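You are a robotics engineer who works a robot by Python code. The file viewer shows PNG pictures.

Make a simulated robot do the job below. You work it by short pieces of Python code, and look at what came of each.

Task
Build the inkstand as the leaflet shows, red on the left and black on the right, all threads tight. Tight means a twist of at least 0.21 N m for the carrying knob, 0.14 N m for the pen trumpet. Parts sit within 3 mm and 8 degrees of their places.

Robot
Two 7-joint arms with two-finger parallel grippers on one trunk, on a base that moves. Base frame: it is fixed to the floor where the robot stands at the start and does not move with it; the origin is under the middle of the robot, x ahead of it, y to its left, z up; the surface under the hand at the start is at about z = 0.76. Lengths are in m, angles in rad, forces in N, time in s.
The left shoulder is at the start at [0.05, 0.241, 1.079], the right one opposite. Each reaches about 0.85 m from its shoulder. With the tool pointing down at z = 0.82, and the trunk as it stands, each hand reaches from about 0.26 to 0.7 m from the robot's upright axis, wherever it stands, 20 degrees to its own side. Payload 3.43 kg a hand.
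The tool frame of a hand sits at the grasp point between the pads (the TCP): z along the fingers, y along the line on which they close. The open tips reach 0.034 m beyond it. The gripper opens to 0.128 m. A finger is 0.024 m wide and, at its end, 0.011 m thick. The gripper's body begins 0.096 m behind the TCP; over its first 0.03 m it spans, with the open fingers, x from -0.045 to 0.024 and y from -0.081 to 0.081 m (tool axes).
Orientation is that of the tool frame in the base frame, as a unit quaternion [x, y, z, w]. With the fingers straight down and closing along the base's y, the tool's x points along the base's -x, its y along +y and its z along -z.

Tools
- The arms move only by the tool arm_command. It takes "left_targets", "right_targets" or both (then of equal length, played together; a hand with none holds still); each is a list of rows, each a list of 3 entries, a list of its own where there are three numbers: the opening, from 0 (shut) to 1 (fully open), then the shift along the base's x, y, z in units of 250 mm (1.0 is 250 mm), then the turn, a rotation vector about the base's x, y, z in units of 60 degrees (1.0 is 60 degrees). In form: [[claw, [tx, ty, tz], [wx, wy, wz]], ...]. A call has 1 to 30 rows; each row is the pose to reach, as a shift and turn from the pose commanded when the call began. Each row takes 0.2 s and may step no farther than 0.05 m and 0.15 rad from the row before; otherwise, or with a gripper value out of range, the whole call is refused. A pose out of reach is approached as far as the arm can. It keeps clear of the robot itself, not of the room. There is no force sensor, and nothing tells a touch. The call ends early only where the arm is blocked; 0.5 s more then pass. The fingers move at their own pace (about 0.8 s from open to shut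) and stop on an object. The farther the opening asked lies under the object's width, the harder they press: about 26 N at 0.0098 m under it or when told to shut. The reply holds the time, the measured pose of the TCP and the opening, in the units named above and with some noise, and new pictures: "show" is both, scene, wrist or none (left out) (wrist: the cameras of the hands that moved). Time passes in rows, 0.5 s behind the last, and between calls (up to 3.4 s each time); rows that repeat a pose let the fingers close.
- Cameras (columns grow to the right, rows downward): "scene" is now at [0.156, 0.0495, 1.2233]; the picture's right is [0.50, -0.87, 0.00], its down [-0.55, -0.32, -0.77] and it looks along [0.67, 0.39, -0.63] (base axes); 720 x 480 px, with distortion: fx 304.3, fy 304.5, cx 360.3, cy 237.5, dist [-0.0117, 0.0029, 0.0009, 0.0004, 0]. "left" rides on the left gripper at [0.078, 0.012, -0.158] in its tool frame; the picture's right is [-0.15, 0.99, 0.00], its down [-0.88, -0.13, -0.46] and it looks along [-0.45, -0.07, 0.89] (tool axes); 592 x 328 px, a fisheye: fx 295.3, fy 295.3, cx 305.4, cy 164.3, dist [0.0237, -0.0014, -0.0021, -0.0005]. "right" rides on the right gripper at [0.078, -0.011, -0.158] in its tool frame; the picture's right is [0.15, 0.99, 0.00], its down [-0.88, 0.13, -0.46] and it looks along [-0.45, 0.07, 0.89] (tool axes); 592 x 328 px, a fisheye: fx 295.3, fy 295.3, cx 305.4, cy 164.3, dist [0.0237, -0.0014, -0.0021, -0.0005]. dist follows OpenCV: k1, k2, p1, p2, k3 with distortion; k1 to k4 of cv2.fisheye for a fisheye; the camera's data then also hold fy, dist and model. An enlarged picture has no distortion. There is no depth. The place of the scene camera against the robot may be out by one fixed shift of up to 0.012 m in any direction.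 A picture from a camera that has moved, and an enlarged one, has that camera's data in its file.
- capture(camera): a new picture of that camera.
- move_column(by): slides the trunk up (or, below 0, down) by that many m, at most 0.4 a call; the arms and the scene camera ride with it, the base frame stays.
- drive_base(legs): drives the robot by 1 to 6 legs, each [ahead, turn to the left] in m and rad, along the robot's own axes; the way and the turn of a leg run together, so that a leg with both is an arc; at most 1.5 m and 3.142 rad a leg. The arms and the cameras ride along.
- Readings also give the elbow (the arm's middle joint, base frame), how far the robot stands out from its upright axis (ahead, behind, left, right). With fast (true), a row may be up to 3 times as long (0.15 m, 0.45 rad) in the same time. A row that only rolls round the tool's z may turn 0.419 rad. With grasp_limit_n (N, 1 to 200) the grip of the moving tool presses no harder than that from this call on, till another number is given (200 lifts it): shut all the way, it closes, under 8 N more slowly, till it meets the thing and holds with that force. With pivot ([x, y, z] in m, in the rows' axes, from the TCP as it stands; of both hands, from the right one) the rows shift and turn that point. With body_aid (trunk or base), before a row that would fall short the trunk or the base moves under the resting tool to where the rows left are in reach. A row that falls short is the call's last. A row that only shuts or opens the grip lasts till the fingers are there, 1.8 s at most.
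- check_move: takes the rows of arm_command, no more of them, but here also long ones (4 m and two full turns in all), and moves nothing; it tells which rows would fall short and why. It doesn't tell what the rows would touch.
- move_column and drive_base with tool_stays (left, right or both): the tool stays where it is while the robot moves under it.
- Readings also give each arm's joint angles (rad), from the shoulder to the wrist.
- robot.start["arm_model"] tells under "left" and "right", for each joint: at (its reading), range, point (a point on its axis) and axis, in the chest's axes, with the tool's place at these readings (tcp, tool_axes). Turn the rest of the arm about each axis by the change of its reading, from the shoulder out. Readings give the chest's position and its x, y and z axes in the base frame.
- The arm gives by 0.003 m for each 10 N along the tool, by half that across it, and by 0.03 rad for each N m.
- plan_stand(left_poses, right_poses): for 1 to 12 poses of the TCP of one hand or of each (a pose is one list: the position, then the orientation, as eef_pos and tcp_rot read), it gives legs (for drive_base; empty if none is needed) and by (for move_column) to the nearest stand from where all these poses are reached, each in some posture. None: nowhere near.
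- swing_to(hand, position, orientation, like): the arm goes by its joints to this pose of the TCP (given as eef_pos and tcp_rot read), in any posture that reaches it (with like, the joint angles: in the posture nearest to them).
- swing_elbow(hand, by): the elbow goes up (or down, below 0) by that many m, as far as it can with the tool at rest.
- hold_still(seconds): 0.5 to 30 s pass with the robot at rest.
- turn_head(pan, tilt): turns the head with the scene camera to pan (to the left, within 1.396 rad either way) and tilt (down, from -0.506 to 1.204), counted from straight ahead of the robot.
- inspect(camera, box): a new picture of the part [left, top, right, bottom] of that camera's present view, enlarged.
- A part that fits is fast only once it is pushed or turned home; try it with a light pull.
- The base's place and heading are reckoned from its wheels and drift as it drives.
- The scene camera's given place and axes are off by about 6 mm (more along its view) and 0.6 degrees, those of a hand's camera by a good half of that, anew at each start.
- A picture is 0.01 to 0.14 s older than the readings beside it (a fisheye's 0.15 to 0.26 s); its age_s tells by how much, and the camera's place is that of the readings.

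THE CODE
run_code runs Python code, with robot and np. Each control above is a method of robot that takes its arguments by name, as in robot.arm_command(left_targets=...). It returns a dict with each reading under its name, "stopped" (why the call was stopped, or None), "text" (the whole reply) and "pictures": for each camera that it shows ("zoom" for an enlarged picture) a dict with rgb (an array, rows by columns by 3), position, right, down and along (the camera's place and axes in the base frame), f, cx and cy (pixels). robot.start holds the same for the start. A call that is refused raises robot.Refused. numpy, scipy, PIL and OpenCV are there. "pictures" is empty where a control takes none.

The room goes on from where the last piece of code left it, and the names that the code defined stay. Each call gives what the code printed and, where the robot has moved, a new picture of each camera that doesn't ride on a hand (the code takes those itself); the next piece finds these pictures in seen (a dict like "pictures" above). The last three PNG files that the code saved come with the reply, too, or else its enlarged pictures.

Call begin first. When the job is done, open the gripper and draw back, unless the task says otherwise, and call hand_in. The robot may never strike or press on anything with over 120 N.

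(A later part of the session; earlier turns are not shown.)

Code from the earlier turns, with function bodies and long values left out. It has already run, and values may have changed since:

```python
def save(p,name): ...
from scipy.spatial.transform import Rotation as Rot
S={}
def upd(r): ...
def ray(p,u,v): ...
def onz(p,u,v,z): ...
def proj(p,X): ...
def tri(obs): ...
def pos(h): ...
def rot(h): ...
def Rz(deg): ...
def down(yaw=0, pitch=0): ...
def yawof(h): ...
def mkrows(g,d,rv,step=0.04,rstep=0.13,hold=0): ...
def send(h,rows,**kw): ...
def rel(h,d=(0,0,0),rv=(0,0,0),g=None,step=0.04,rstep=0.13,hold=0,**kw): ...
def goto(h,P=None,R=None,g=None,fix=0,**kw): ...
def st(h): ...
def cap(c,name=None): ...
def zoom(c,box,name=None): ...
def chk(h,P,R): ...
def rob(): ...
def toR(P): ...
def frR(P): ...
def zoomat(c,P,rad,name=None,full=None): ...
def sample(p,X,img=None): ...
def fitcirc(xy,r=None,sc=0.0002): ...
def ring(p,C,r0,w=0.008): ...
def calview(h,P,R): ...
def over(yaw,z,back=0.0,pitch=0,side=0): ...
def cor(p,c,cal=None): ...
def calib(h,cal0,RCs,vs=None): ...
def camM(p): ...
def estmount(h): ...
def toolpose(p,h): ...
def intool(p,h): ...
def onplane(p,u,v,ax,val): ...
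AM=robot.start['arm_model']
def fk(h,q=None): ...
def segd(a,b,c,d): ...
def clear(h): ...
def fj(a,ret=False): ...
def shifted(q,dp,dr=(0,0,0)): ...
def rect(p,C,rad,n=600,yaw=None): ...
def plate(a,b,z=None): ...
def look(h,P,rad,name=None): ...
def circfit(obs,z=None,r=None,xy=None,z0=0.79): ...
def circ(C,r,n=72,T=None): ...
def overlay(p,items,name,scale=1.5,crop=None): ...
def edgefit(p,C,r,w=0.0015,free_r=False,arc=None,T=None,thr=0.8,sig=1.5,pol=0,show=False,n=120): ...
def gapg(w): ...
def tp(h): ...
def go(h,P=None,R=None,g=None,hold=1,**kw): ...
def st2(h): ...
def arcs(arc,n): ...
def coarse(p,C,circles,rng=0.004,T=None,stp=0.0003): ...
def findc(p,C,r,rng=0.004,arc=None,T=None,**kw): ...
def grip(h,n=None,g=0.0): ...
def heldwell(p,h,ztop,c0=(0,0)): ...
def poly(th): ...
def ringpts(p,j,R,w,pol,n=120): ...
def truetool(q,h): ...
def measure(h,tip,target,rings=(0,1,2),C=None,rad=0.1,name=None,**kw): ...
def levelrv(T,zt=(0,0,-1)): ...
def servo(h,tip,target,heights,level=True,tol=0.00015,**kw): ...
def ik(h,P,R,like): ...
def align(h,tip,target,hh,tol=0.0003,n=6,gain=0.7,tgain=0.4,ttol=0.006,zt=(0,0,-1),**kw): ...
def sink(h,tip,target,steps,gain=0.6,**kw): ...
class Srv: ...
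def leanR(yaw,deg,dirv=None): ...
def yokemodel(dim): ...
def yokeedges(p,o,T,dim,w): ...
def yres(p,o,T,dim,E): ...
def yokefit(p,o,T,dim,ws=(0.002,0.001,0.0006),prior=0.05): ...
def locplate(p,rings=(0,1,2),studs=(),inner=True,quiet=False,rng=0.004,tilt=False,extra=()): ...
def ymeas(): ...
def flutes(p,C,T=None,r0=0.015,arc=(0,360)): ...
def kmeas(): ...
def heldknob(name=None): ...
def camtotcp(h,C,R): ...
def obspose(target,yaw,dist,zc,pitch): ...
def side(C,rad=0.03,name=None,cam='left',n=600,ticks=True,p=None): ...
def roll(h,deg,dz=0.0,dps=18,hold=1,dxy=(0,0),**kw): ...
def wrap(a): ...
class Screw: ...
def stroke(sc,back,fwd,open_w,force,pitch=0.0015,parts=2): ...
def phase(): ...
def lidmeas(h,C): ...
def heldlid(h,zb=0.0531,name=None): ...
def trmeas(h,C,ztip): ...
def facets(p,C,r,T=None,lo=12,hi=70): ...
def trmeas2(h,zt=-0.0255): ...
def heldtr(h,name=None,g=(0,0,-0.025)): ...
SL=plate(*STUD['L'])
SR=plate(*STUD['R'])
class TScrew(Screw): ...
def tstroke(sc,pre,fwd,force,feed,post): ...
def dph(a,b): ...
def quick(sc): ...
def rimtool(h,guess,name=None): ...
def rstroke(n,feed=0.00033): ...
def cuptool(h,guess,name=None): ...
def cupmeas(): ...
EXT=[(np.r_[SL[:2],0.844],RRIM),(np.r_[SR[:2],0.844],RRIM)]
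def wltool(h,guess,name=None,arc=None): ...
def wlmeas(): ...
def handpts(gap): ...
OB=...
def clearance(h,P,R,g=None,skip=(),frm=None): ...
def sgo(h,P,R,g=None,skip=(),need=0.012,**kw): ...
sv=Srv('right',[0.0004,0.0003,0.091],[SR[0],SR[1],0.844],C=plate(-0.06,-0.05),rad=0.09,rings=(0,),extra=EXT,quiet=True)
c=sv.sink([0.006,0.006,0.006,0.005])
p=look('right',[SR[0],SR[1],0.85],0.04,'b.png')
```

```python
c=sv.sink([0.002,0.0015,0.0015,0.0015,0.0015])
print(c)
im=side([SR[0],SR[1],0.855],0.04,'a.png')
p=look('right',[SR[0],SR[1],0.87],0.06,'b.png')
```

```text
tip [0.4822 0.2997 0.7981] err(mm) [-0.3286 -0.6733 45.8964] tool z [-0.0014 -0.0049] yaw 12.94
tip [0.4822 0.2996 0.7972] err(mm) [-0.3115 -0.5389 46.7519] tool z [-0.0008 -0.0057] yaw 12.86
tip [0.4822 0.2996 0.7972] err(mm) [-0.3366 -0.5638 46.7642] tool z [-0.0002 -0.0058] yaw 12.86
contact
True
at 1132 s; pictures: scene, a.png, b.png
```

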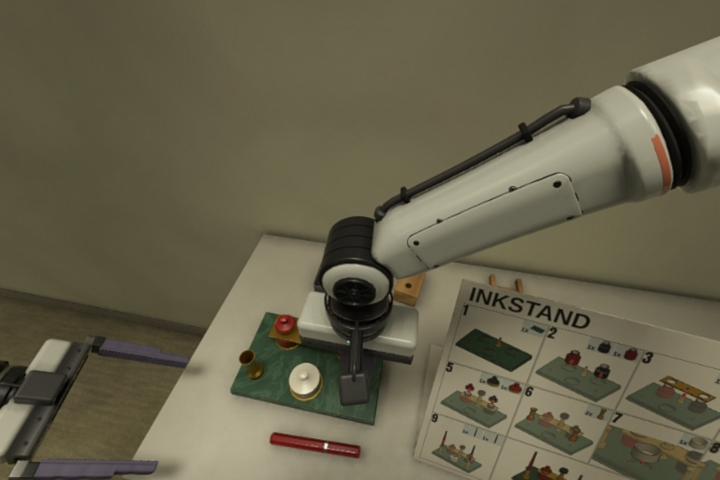

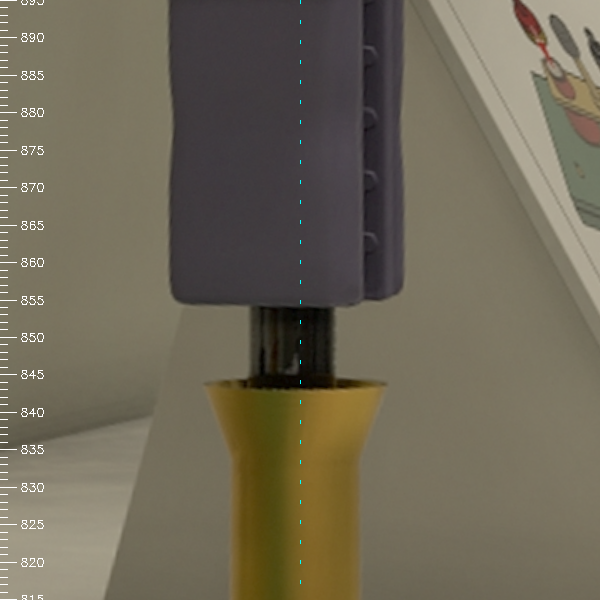

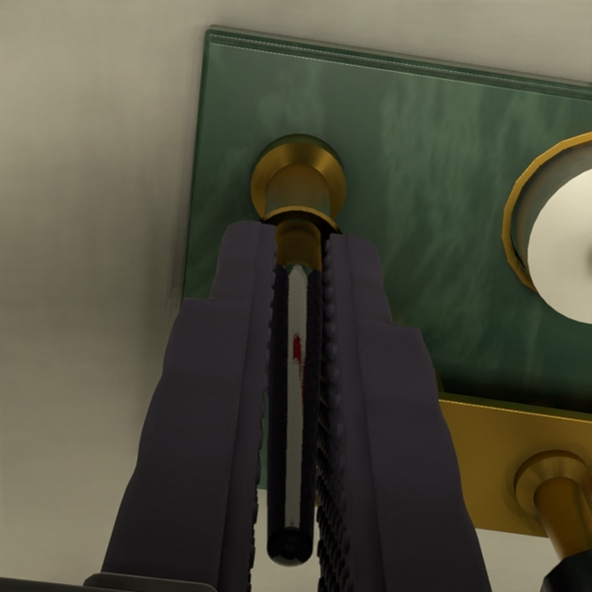

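```python
rel('right',[0,0,0.0015],hold=1)
rel('right',g=gapg(0.016),hold=3)
rel('right',g=gapg(0.036),hold=3)
st2('right')
p=look('right',[SR[0],SR[1],0.87],0.06,'b.png')
rel('right',[0,0,0.125],step=0.015,hold=1)
st2('right')
im=side([SR[0],SR[1],0.86],0.07,'a.png')
p=look('right',[SR[0],SR[1],0.87],0.09,'c.png')
```

```text
right t 1135.0 cam-tcp [0.4814 0.2998 0.8887] read [0.4824 0.2977 0.8877] fk [0.482  0.2982 0.8891] yaw 13.00 z [-0.0013 -0.0068] gap 0.0358 q [1.997, -0.122, -2.15, 1.803, 1.93, -0.908, 1.663]
right t 1137.7 cam-tcp [0.4829 0.2963 1.0136] read [0.4808 0.2988 1.0125] fk [0.4813 0.2976 1.014 ] yaw 12.86 z [ 0.0004 -0.0059] gap 0.0358 q [2.196, 0.005, -1.937, 1.81, 2.154, -1.145, 1.548]
at 1138 s; pictures: scene, b.png, a.png, c.png
```

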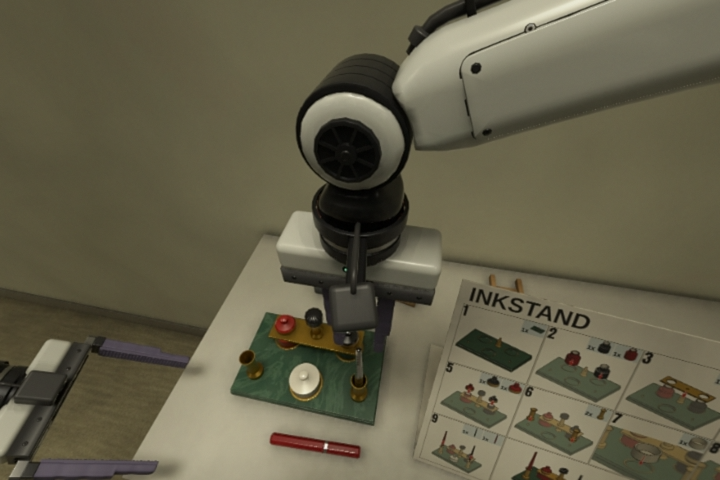

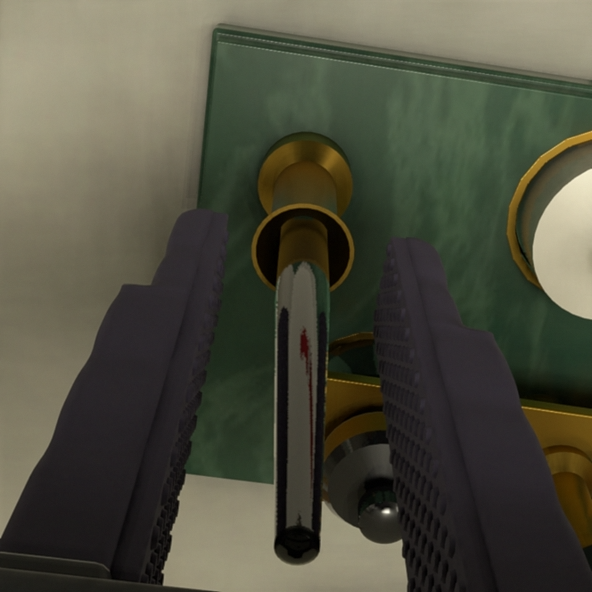

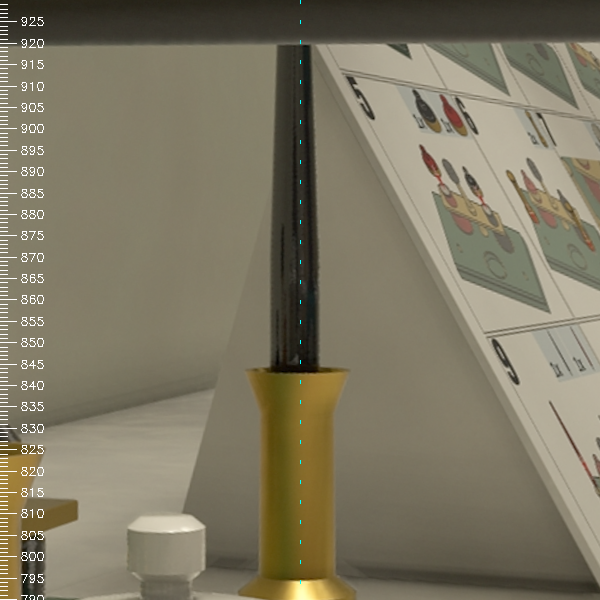

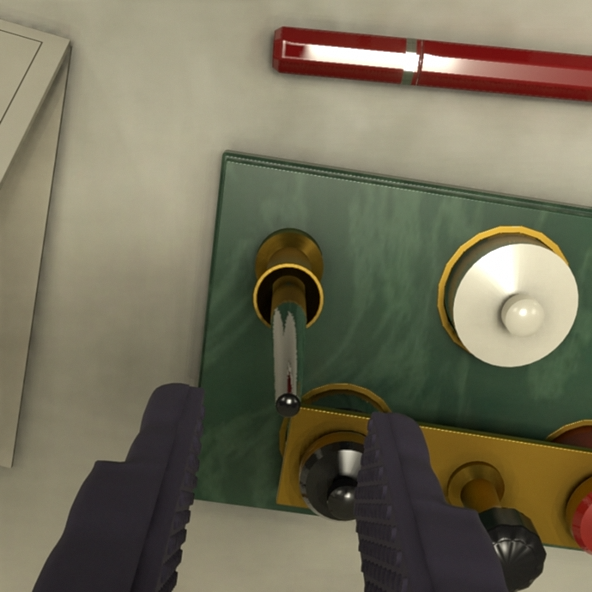

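```python
OB['penB']=(np.array([SR[0],SR[1],0.8]),0.01,0.953)
for P,R in (([0.7619,0.2872,0.859],down(5,0)),([0.7619,0.2872,0.97],down(5,0)),([SL[0],SL[1],0.888],down(13,0)),([SL[0],SL[1],1.0],down(13,0))):
    print(P); chk('right',P,R)
q=lambda R: R.as_quat().tolist()
print(robot.plan_stand(right_poses=[[0.7619,0.2872,0.859]+q(down(5,0)),[0.7619,0.2872,0.98]+q(down(5,0)),[SL[0],SL[1],0.888]+q(down(13,0)),[SL[0],SL[1],1.0]+q(down(13,0))])['text'])
```

```text
[0.7619, 0.2872, 0.859]
every row is in reach
[0.7619, 0.2872, 0.97]
every row is in reach
[np.float64(0.4408729327775818), np.float64(0.47761230494758844), 0.888]
right hand would fall short: row 1 (row 1: the arm would meet the robot's body; short by 0.075 m and 0.0 rad; no clear posture reaches the last pose from here; it does with the tool turned by [0.279, 0.436, 0.0] rad about the base axes; with body_aid the robot looks for a place from which the rows are in reach)
[np.float64(0.4408729327775818), np.float64(0.47761230494758844), 1.0]
right hand would fall short: row 1 (row 1: the arm would meet the robot's body; short by 0.065 m and 0.0 rad; no clear posture reaches the last pose from here; it does with the tool turned by [0.279, 0.436, 0.0] rad about the base axes; with body_aid the robot looks for a place from which the rows are in reach)
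legs: [[-0.075, 0.0], [0.0, 1.047]]
by: 0.0
at 1138 s; pictures: scene
```

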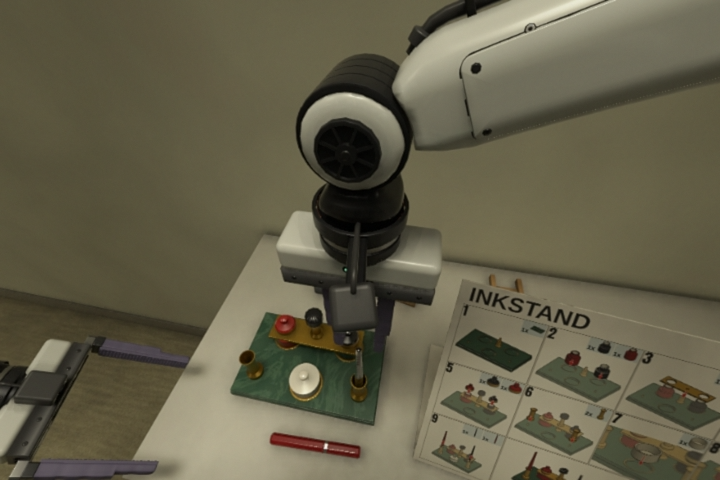

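```python
print({k:S[k] for k in S if 'chest' in k or 'base' in k or 'elbow' in k or 'column' in k})
ql=np.array(S['left_joint angles']); print(fk('left')[0].round(3)); print(fk('right')[0].round(3))
qr=np.array([1.677, -0.049, -2.187, 0.958, 2.049, -1.148, 0.997])
print(AM['left']['range'])
for yaw,pit in ((-13,0),(-13,5),(-13,8),(-13,12),(0,12)):
    R=down(yaw,pit); tipc=np.array([0.7619,0.2872,0.825]); P=tipc-R.apply([0,0,0.034])
    print(yaw,pit,P); chk('left',P,R)
    chk('left',P+[0,0,0.12],R)
```

```text
{'left_elbow': [0.0044, 0.6824, 1.1763], 'right_elbow': [0.5206, 0.0242, 1.3648], 'chest position': [0.1735, 0.1763, 1.1897], 'chest axes': [[0.9761, 0.2172, 0.0], [-0.2172, 0.9761, 0.0], [0.0, 0.0, 1.0]]}
[[0.184 0.36  1.19 ]
 [0.17  0.422 1.19 ]
 [0.116 0.499 1.19 ]
 [0.004 0.685 1.178]
 [0.072 0.711 1.113]
 [0.23  0.728 0.985]
 [0.252 0.688 0.953]
 [0.322 0.559 0.848]]
[[ 0.261  0.015  1.19 ]
 [ 0.275 -0.048  1.19 ]
 [ 0.348 -0.032  1.244]
 [ 0.521  0.024  1.365]
 [ 0.519  0.117  1.335]
 [ 0.481  0.299  1.249]
 [ 0.481  0.298  1.194]
 [ 0.481  0.297  1.013]]
[[-1.15192, 2.96706], [-0.40143, 2.56563], [-2.56563, 2.56563], [0.03491, 2.51327], [-2.86234, 2.86234], [-2.00713, 2.00713], [-3.00197, 3.00197]]
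-13 0 [0.7619 0.2872 0.859 ]
left hand would fall short: row 1 (row 1: the arm is stretched; short by 0.012 m and 0.035 rad; no clear posture reaches the last pose from here; it does with the base 0.1 m ahead and 0.0 to the left; it does with the tool turned by [-0.052, -0.262, 0.0] rad about the base axes; with body_aid the robot looks for a place from which the rows are in reach)
left hand would fall short: row 1 (row 1: the arm would meet the other arm; short by 0.005 m and 0.017 rad; no clear posture reaches the last pose from here; it does with the base 0.1 m ahead and 0.0 to the left; it does with the tool turned by [0.14, -0.227, 0.0] rad about the base axes; with body_aid the robot looks for a place from which the rows are in reach)
-13 5 [0.759  0.2879 0.8589]
every row is in reach
every row is in reach
-13 8 [0.7573 0.2883 0.8587]
every row is in reach
every row is in reach
-13 12 [0.755  0.2888 0.8583]
every row is in reach
every row is in reach
0 12 [0.7548 0.2872 0.8583]
every row is in reach
every row is in reach
at 1138 s; pictures: scene
```

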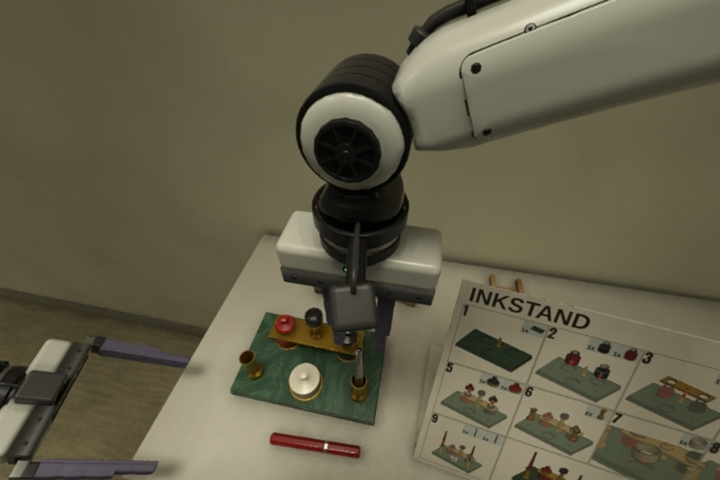

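```python
sgo('right',[0.481,0.297,1.07],down(13,0),step=0.03)
for P in ([0.47,0.10,1.08],[0.46,-0.10,1.08]):
    chk('right',P,down(13,0))
sgo('right',[0.47,0.10,1.08],down(13,0),step=0.03); print(clear('right'))
sgo('right',[0.46,-0.10,1.08],down(13,0),step=0.03); print(clear('right'))
st2('right')
print(fk('right')[0].round(3))
```

```text
nearest penB 0.027
every row is in reach
right hand would fall short: row 1 (row 1: joint 4 at its end (1 is at the shoulder); short by 0.062 m and 0.0 rad; another posture of the arm reaches the last pose; with body_aid the robot looks for a place from which the rows are in reach)
  nearest penB 0.084
{'upper': np.float64(0.355), 'fore': np.float64(0.32), 'hand': np.float64(0.138), 'elbow': [0.479, -0.194, 1.373]}
  nearest leaflet 0.106
{'upper': np.float64(0.346), 'fore': np.float64(0.322), 'hand': np.float64(0.168), 'elbow': [0.35, -0.349, 1.187]}
right t 1143.1 cam-tcp [ 0.4592 -0.1003  1.0807] read [ 0.4604 -0.1003  1.0797] fk [ 0.4585 -0.1012  1.0791] yaw 13.04 z [ 0.0021 -0.0047] gap 0.0358 q [2.583, 1.623, -1.929, 2.506, 2.098, -1.983, 0.995]
[[ 0.261  0.015  1.189]
 [ 0.275 -0.048  1.189]
 [ 0.293 -0.139  1.185]
 [ 0.35  -0.349  1.187]
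 [ 0.395 -0.276  1.234]
 [ 0.459 -0.1    1.315]
 [ 0.459 -0.1    1.26 ]
 [ 0.458 -0.101  1.079]]
at 1143 s; pictures: scene
```

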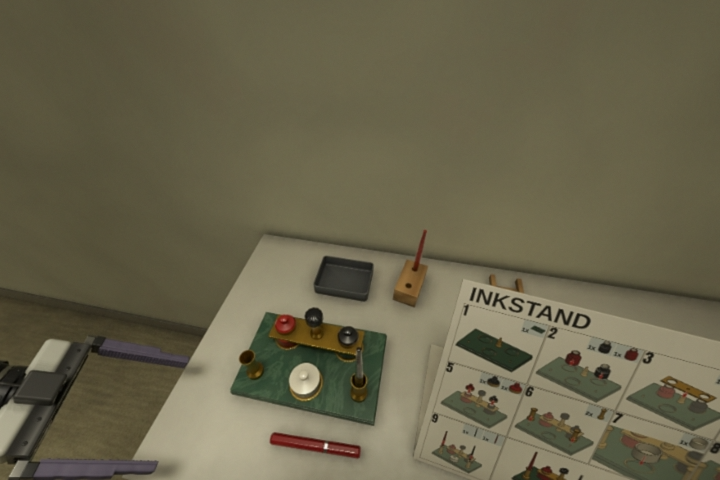

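```python
o,T=tp('left'); Rl=Rot.from_matrix(T)
sgo('left',o+[0,0,0.15],Rl,step=0.03)
RR=down(-8,10)
chk('left',[0.46,0.52,1.03],RR)
sgo('left',[0.46,0.52,1.03],RR,g=gapg(0.034),step=0.03)
st2('left'); print(fk('left')[0].round(3))
tipc=np.array([0.7619,0.2872,0.825]); PR=tipc-RR.apply([0,0,0.034]); print(PR)
chk('left',[PR[0],0.42,1.01],RR); chk('left',[PR[0],PR[1],0.99],RR)
print(ik('left',PR,RR,np.array(S['left_joint angles'])))
```

```text
nearest table 0.056
every row is in reach
  nearest trL 0.143
left t 1147.4 cam-tcp [0.4616 0.5238 1.0316] read [0.4597 0.5212 1.0306] fk [0.4598 0.522  1.0298] yaw -8.19 z [ 0.1776 -0.0213] gap 0.0761 q [1.199, 1.222, -0.85, 2.323, 1.611, -1.791, 0.693]
[[0.184 0.36  1.186]
 [0.17  0.423 1.186]
 [0.18  0.515 1.175]
 [0.221 0.728 1.155]
 [0.294 0.673 1.191]
 [0.418 0.527 1.262]
 [0.428 0.526 1.208]
 [0.46  0.522 1.03 ]]
[0.7561 0.288  0.8585]
every row is in reach
every row is in reach
(array([ 1.273, -0.025, -1.329,  0.881,  1.099, -1.414,  0.519]), array([0.466, 0.461, 1.1  ]), np.float64(0.0))
at 1148 s; pictures: scene
```

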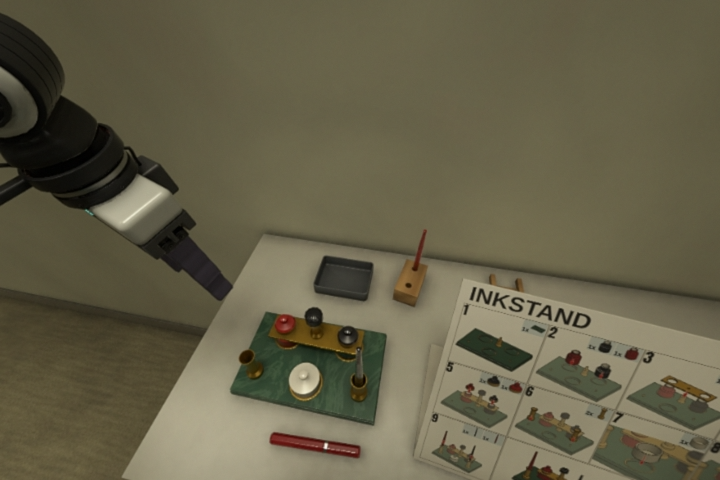

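```python
def armclear(h):
    P,T=fk(h); a=np.array([SR[0],SR[1],0.8]); b=a+[0,0,0.153]
    return dict(clear(h),penB=round(min(segd(P[1],P[3],a,b),segd(P[3],P[5],a,b),segd(P[5],P[7],a,b)),3))
sgo('left',[0.68,0.44,1.02],RR,step=0.03,grasp_limit_n=12); print(armclear('left'))
sgo('left',[PR[0],PR[1],0.985],RR,step=0.03); print(armclear('left'))
o,T=st2('left')
p=look('left',[0.7619,0.2872,0.86],0.07,'a.png'); f1=p
for P in ([0.7619,0.2872,0.80],[0.7615,0.2839,0.920],[0.7137,0.2864,0.80]): print(proj(p,P))
```

```text
nearest wall 0.07
{'upper': np.float64(0.453), 'fore': np.float64(0.337), 'hand': np.float64(0.251), 'elbow': [0.41, 0.618, 1.16], 'penB': np.float64(0.25)}
  nearest penR 0.029
{'upper': np.float64(0.321), 'fore': np.float64(0.237), 'hand': np.float64(0.184), 'elbow': [0.476, 0.471, 1.169], 'penB': np.float64(0.266)}
left t 1153.2 cam-tcp [0.7555 0.2888 0.9832] read [0.7547 0.2884 0.9841] fk [0.7547 0.2882 0.9826] yaw -8.13 z [ 0.1709 -0.0221] gap 0.0341 q [1.496, -0.002, -1.306, 0.951, 1.26, -1.595, 0.555]
[[295.3161 237.0697]]
[[286.8134 438.0559]]
[[239.1307  69.2682]]
at 1154 s; pictures: scene, a.png
```

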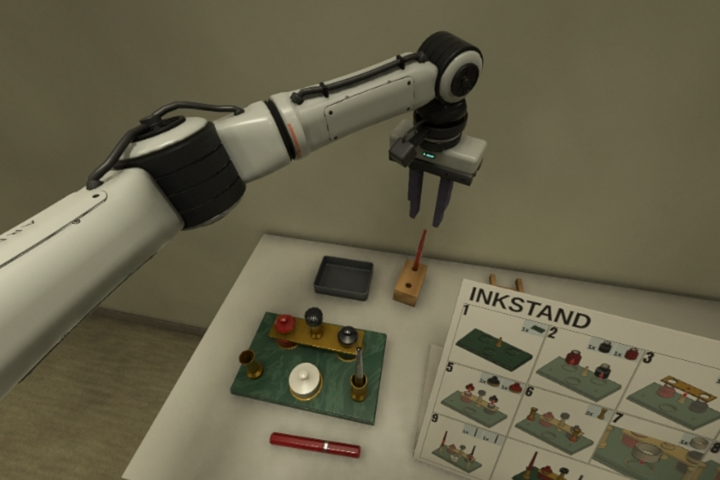

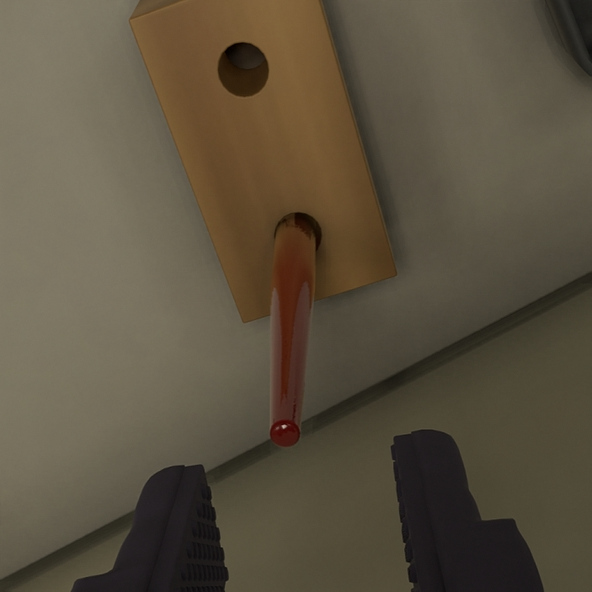

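```python
HR=onz(p,298,235,0.80); print(HR)
PR=np.array([0.7617,0.2872,0.8345])-RR.apply([0,0,0.024]); print(PR)
sgo('left',[PR[0],PR[1]-0.001,0.90],RR,skip=('penR',),step=0.015); print(armclear('left'))
o,T=st2('left')
p=look('left',[0.7619,0.2872,0.84],0.06,'a.png'); f2=p
sgo('left',PR,RR,skip=('penR',),step=0.012); print(armclear('left'))
o,T=st2('left')
p=look('left',[0.7619,0.2872,0.82],0.05,'b.png'); f3=p
pt=intool(p,'left')
print(proj(p,[0.7619,0.2872,0.80]))
up=T.T@np.array([0,0,1.]); print('up in tool',up)
print('expected hole px',proj(pt,np.array([0,0,0.024])-up*0.0345))
```

```text
[0.7615 0.2881 0.8   ]
[0.7576 0.2878 0.8581]
  nearest wall 0.029
{'upper': np.float64(0.299), 'fore': np.float64(0.184), 'hand': np.float64(0.173), 'elbow': [0.471, 0.464, 1.125], 'penB': np.float64(0.217)}
left t 1155.2 cam-tcp [0.7594 0.2858 0.9004] read [0.759  0.2846 0.9001] fk [0.7578 0.2848 0.8992] yaw -7.79 z [ 0.1722 -0.0266] gap 0.0341 q [1.356, -0.019, -1.347, 0.906, 1.176, -1.461, 0.543]
  nearest block 0.022
{'upper': np.float64(0.293), 'fore': np.float64(0.164), 'hand': np.float64(0.167), 'elbow': [0.466, 0.462, 1.103], 'penB': np.float64(0.193)}
left t 1157.5 cam-tcp [0.7581 0.2875 0.8578] read [0.7563 0.2868 0.859 ] fk [0.7557 0.2874 0.8569] yaw -7.89 z [ 0.1734 -0.0281] gap 0.0341 q [1.286, -0.021, -1.367, 0.881, 1.134, -1.393, 0.531]
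[[295.6558 249.1744]]
up in tool [-0.1756 -0.0041 -0.9845]
expected hole px [[294.8609 250.7627]]
at 1158 s; pictures: scene, a.png, b.png
```

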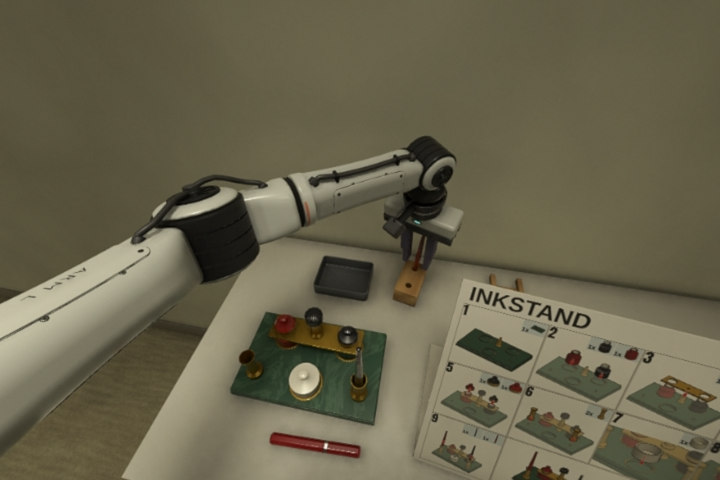

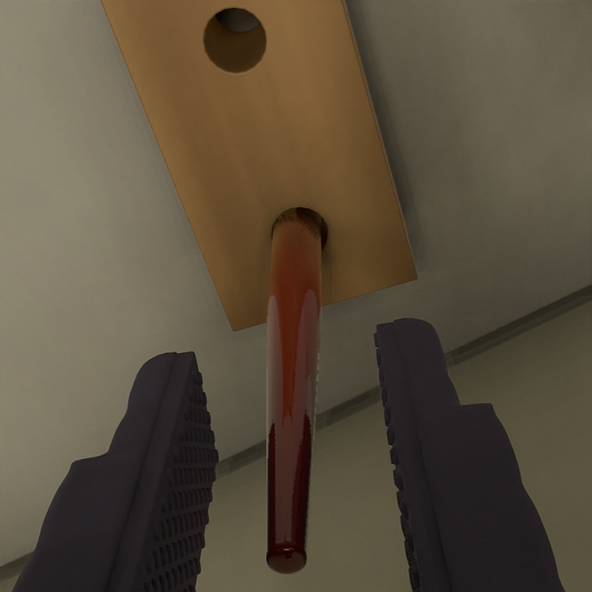

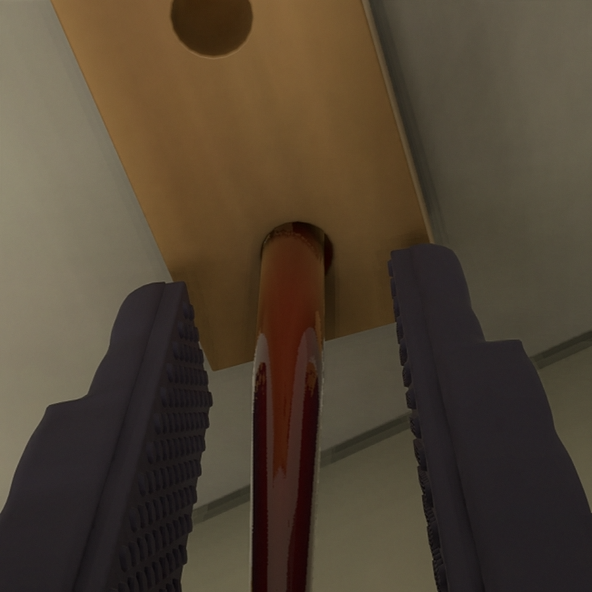

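```python
rel('left',g=gapg(0.018),hold=2,grasp_limit_n=12)
grip('left',12)
oG,TG=st2('left')
p=look('left',[0.7619,0.2872,0.84],0.07,'a.png'); f4=p
z=zoomat('scene',[0.7619,0.2872,0.85],0.09,'b.png')
```

```text
gap 0.0109
left t 1161.0 cam-tcp [0.7584 0.2872 0.8579] read [0.7566 0.2866 0.859 ] fk [0.7558 0.2871 0.8567] yaw -7.91 z [ 0.1733 -0.0279] gap 0.0109 q [1.286, -0.023, -1.367, 0.878, 1.134, -1.393, 0.529]
at 1162 s; pictures: scene, a.png, b.png
```

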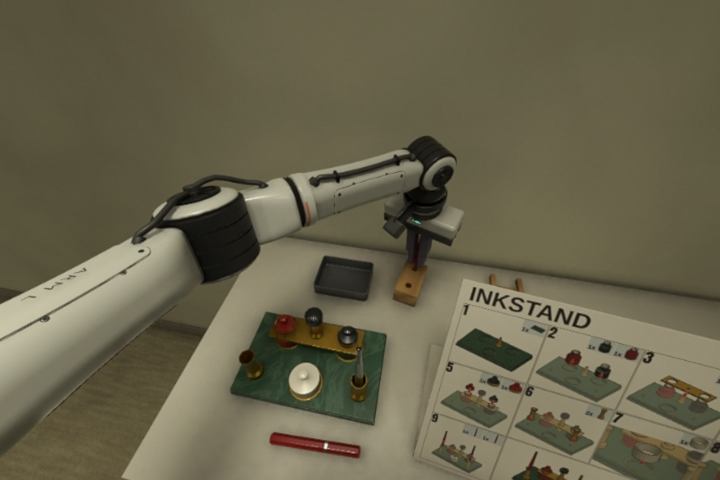

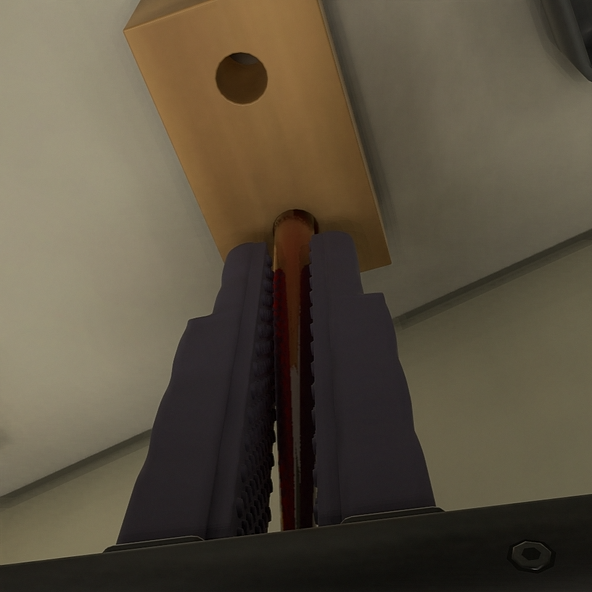

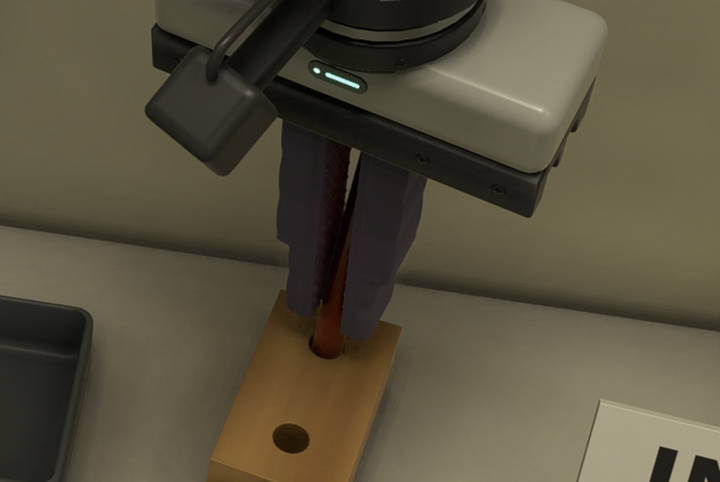

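```python
rel('left',[0,0,0.02],step=0.005,hold=1)
st2('left')
z=zoomat('scene',[0.7619,0.2872,0.83],0.07,'a.png')
rel('left',[0,0,0.035],step=0.007,hold=1)
o,T=st2('left')
z=zoomat('scene',[0.7619,0.2872,0.83],0.07,'b.png')
up=TG.T@np.array([0,0,1.]); tipR=np.array([0,0,0.024])-up*(0.8345-0.768); print(tipR)
p=look('left',o+T@tipR,0.04,'c.png'); pt=intool(p,'left'); print(proj(pt,tipR),proj(pt,tipR+up*0.018))
```

```text
left t 1162.6 cam-tcp [0.7581 0.2878 0.8779] read [0.7566 0.2871 0.8778] fk [0.7564 0.2871 0.8765] yaw -7.87 z [ 0.1721 -0.0276] gap 0.0109 q [1.312, -0.014, -1.347, 0.904, 1.143, -1.429, 0.538]
left t 1164.0 cam-tcp [0.7583 0.2874 0.9154] read [0.758  0.2875 0.9138] fk [0.7574 0.2871 0.9136] yaw -7.97 z [ 0.1732 -0.0284] gap 0.0109 q [1.365, -0.009, -1.312, 0.93, 1.162, -1.497, 0.543]
[0.0117 0.0003 0.0895]
[[297.3653 308.0825]] [[299.0701 368.1596]]
at 1165 s; pictures: scene, a.png, b.png, c.png
```

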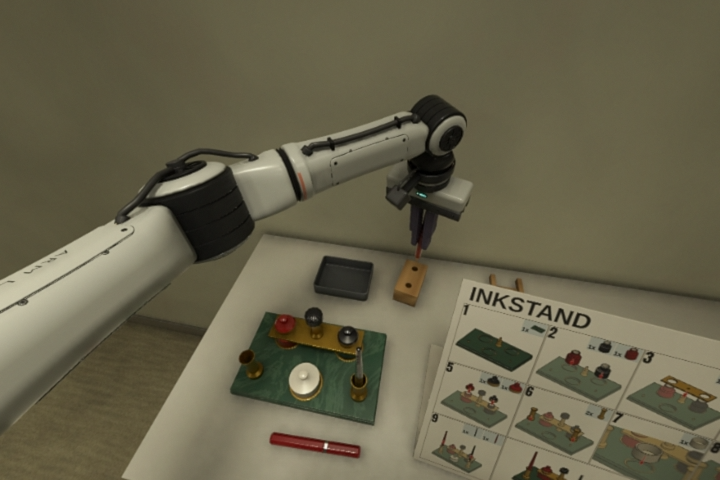

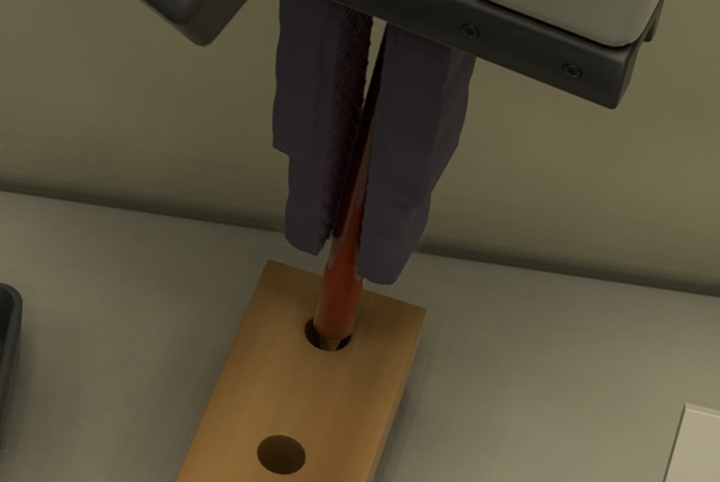

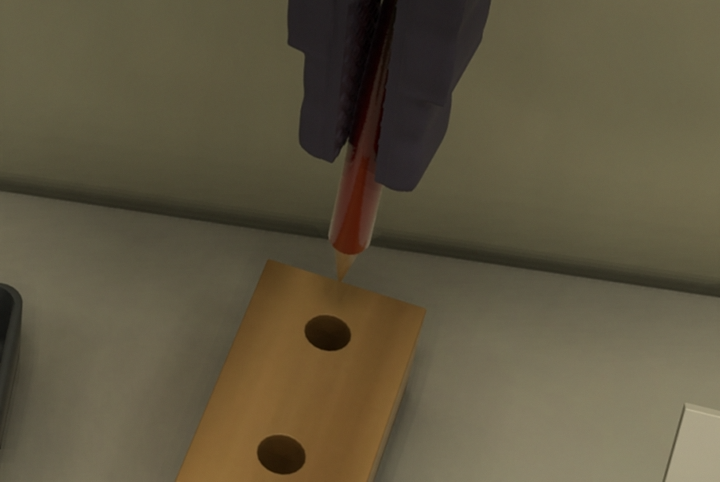

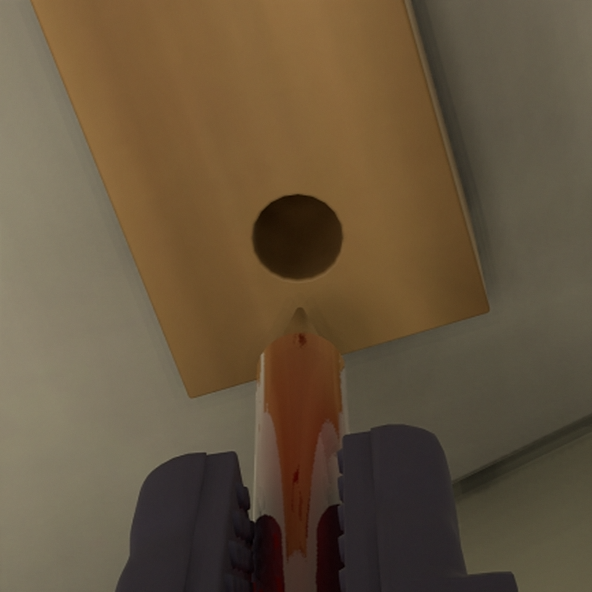

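```python
tipR=onplane(pt,300,308,2,0.0895); print(tipR)
OB.pop('penR')
sgo('left',[0.75,0.29,1.01],RR,step=0.02); print(armclear('left'))
sgo('left',[0.66,0.46,1.02],down(3,10),step=0.025); print(armclear('left'))
RL=down(13,10)
PL=np.array([SL[0],SL[1],0.844])-RL.apply(tipR); print(PL)
chk('left',PL+[0,0,0.08],RL); chk('left',PL+[0,0,-0.048],RL)
sgo('left',PL+[0,0,0.085],RL,step=0.025); print(armclear('left'))
sgo('left',PL+[0,0,0.025],RL,step=0.015); print(armclear('left'))
o,T=st2('left')
p=look('left',o+T@tipR,0.04,'a.png'); pt=intool(p,'left'); print(proj(pt,tipR))
sv=Srv('left',tipR,[SL[0],SL[1],0.844],C=plate(-0.06,0.05),rad=0.09,rings=(0,),extra=EXT,quiet=False,name='b.png')
sv.zt=RL.apply([0,0,1.]); sv.m()
z=zoomat('scene',[SL[0],SL[1],0.86],0.08,'c.png')
```

```text
[0.0116 0.0006 0.0895]
  nearest wall 0.028
{'upper': np.float64(0.327), 'fore': np.float64(0.253), 'hand': np.float64(0.183), 'elbow': [0.478, 0.473, 1.177], 'penB': np.float64(0.274)}
  nearest wall 0.036
{'upper': np.float64(0.464), 'fore': np.float64(0.343), 'hand': np.float64(0.263), 'elbow': [0.396, 0.635, 1.155], 'penB': np.float64(0.247)}
[0.437  0.4761 0.9342]
every row is in reach
every row is in reach
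  nearest wall 0.096
{'upper': np.float64(0.494), 'fore': np.float64(0.394), 'hand': np.float64(0.306), 'elbow': [0.258, 0.72, 1.167], 'penB': np.float64(0.194)}
  nearest trL 0.078
{'upper': np.float64(0.494), 'fore': np.float64(0.365), 'hand': np.float64(0.31), 'elbow': [0.241, 0.722, 1.145], 'penB': np.float64(0.185)}
left t 1172.0 cam-tcp [0.4363 0.4785 0.9591] read [0.4367 0.4781 0.9594] fk [0.4366 0.4778 0.9601] yaw 12.93 z [0.1653 0.0341] gap 0.0109 q [1.201, 1.161, -1.155, 2.498, 1.377, -1.682, 1.288]
[[296.7 308. ]]
locplate shift [-0.18  0.06  0.45] yaw 0.13 pts [(0, 71), (0, 63)] 1 mad 0.053
tip [0.4397 0.4798 0.8696] err(mm) [  1.1543  -2.2214 -25.6103] tool z [0.1657 0.0344] yaw 13.04
at 1173 s; pictures: scene, a.png, b.png, c.png
```

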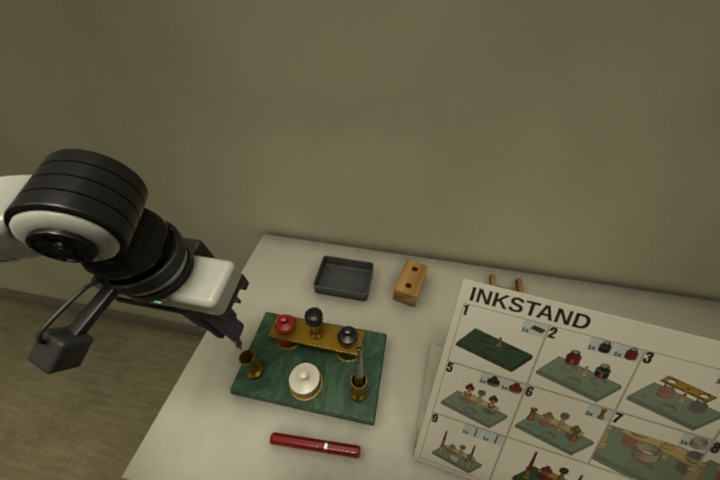

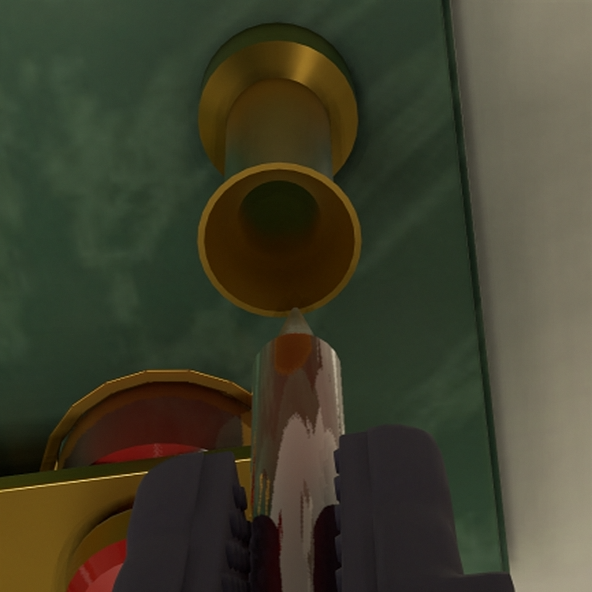

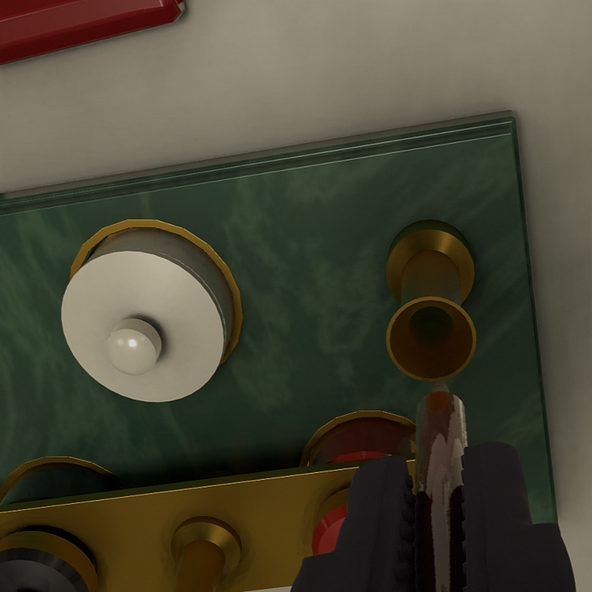

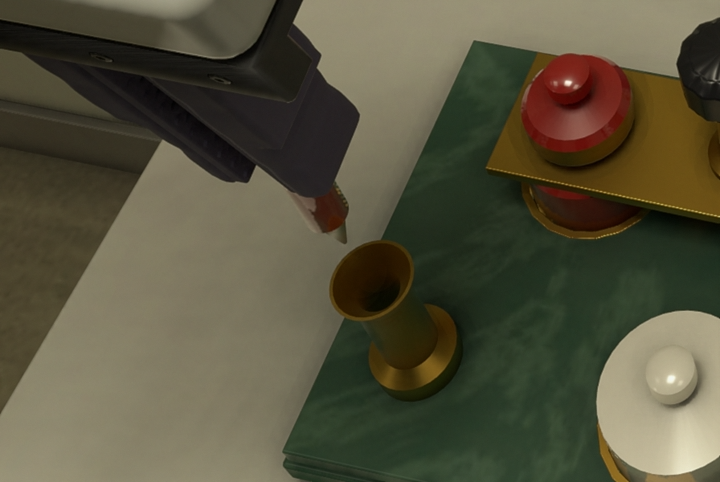

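```python
sv.kw['quiet']=True; sv.kw.pop('name')
sv.to(0.012); sv.to(0.001)
p=look('left',[SL[0],SL[1],0.85],0.04,'a.png')
z=zoomat('scene',[SL[0],SL[1],0.85],0.05,'c.png'); print(S['left_joint angles'])
```

```text
tip [0.4411 0.4768 0.8573] err(mm) [ -0.2501   0.8242 -13.296 ] tool z [0.1724 0.0404] yaw 13.12
tip [0.4411 0.4778 0.8453] err(mm) [-0.1993 -0.1827 -1.252 ] tool z [0.1732 0.0391] yaw 13.07
[1.138, 1.154, -1.203, 2.499, 1.269, -1.642, 1.297]
at 1176 s; pictures: scene, a.png, c.png
```

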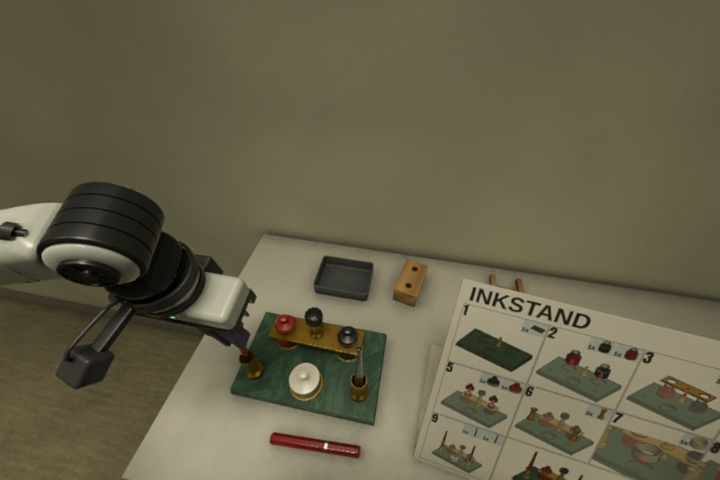

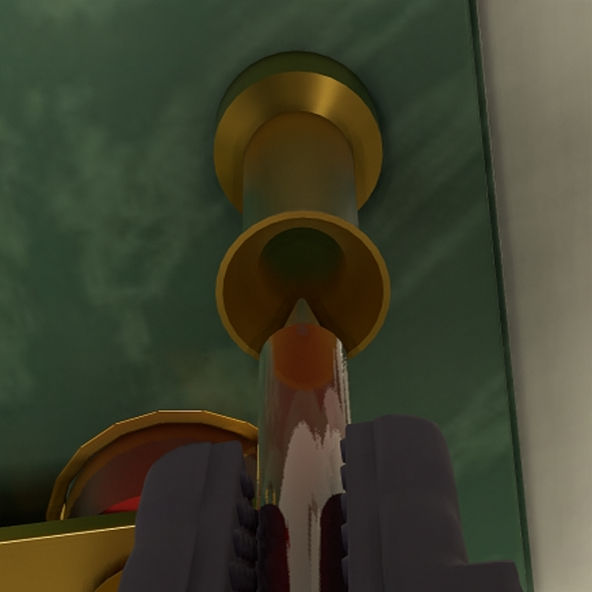

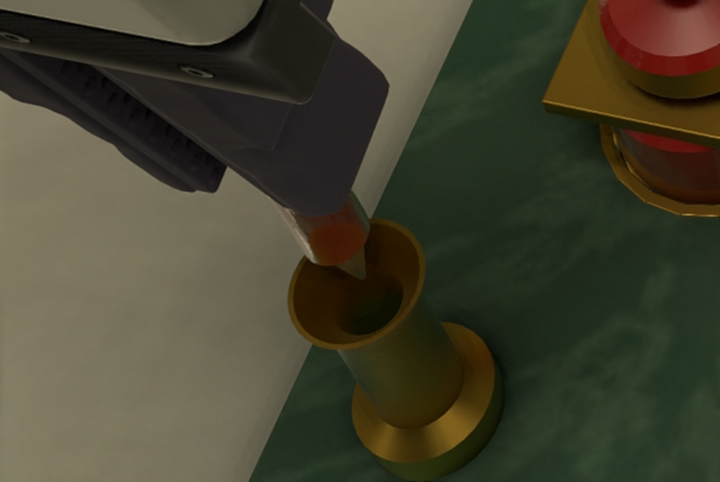

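```python
sv.to(-0.010); sv.to(-0.020)
p=look('left',[SL[0],SL[1],0.85],0.04,'a.png')
c=sv.sink([0.006,0.006,0.006,0.005]); print(c,S['left_joint angles'])
p=look('left',[SL[0],SL[1],0.85],0.04,'b.png')
z=zoomat('scene',[SL[0],SL[1],0.85],0.05,'c.png')
```

```text
tip [0.4412 0.4778 0.8344] err(mm) [-0.3539 -0.177   9.5998] tool z [0.1722 0.0392] yaw 13.12
tip [0.4406 0.4771 0.8242] err(mm) [ 0.3177  0.4921 19.7597] tool z [0.1692 0.0411] yaw 13.13
tip [0.4401 0.4774 0.8191] err(mm) [ 0.745   0.1893 24.9329] tool z [0.1677 0.0417] yaw 13.14
tip [0.4407 0.4773 0.8118] err(mm) [ 0.1415  0.2784 32.1818] tool z [0.1686 0.0413] yaw 12.99
tip [0.441  0.4778 0.8052] err(mm) [-0.0863 -0.188  38.8186] tool z [0.1666 0.0406] yaw 13.00
tip [0.441  0.4778 0.8011] err(mm) [-0.1501 -0.2109 42.9038] tool z [0.1682 0.04  ] yaw 13.00
False [1.028, 1.15, -1.279, 2.47, 1.105, -1.56, 1.288]
at 1183 s; pictures: scene, a.png, b.png, c.png
```

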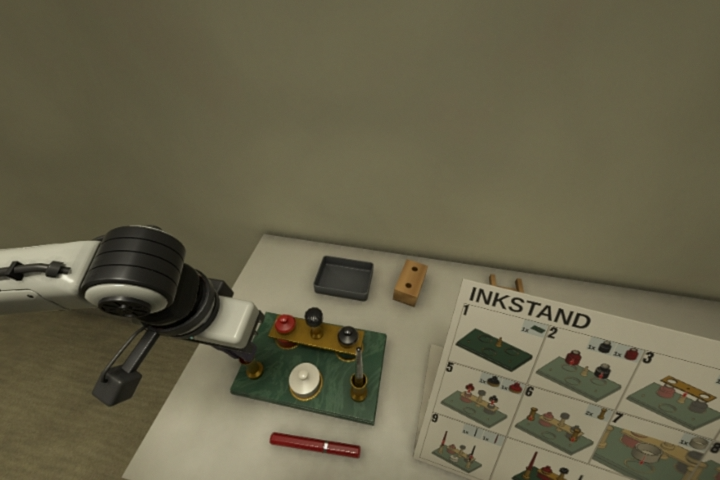

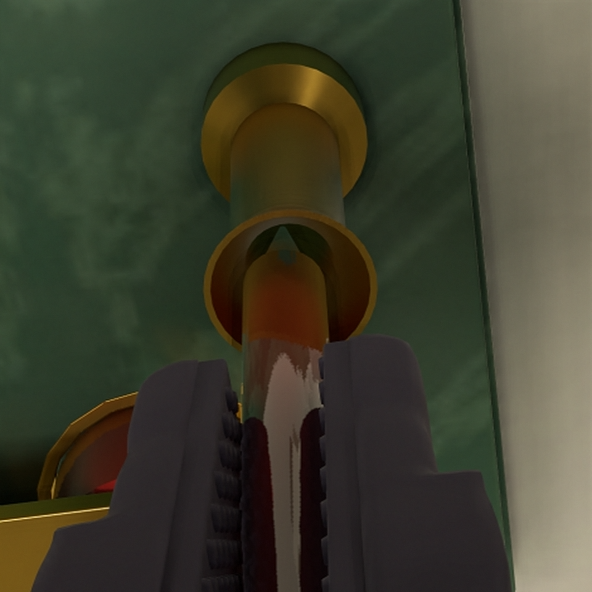

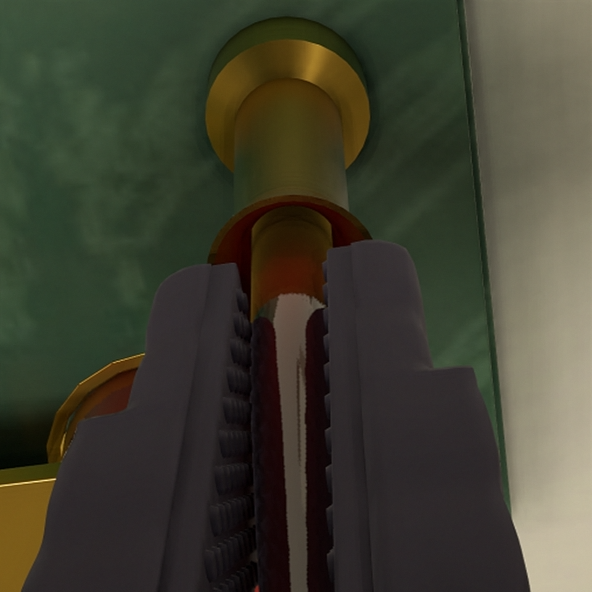

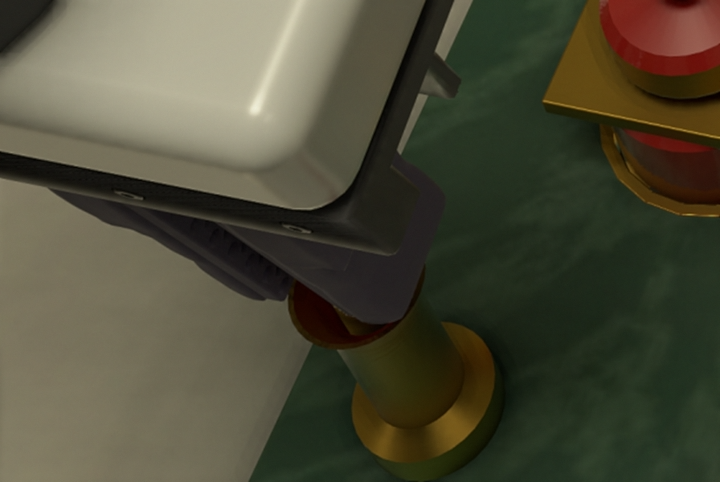

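```python
c=sv.sink([0.002,0.0015,0.0015,0.0015,0.0015]); print(c)
p=look('left',[SL[0],SL[1],0.87],0.06,'b.png')
```

```text
tip [0.4409 0.4779 0.7986] err(mm) [-0.0516 -0.2829 45.4255] tool z [0.1699 0.0428] yaw 13.02
tip [0.4409 0.4779 0.7985] err(mm) [-0.0546 -0.2455 45.4523] tool z [0.1688 0.0436] yaw 12.97
contact
True
at 1186 s; pictures: scene, b.png
```

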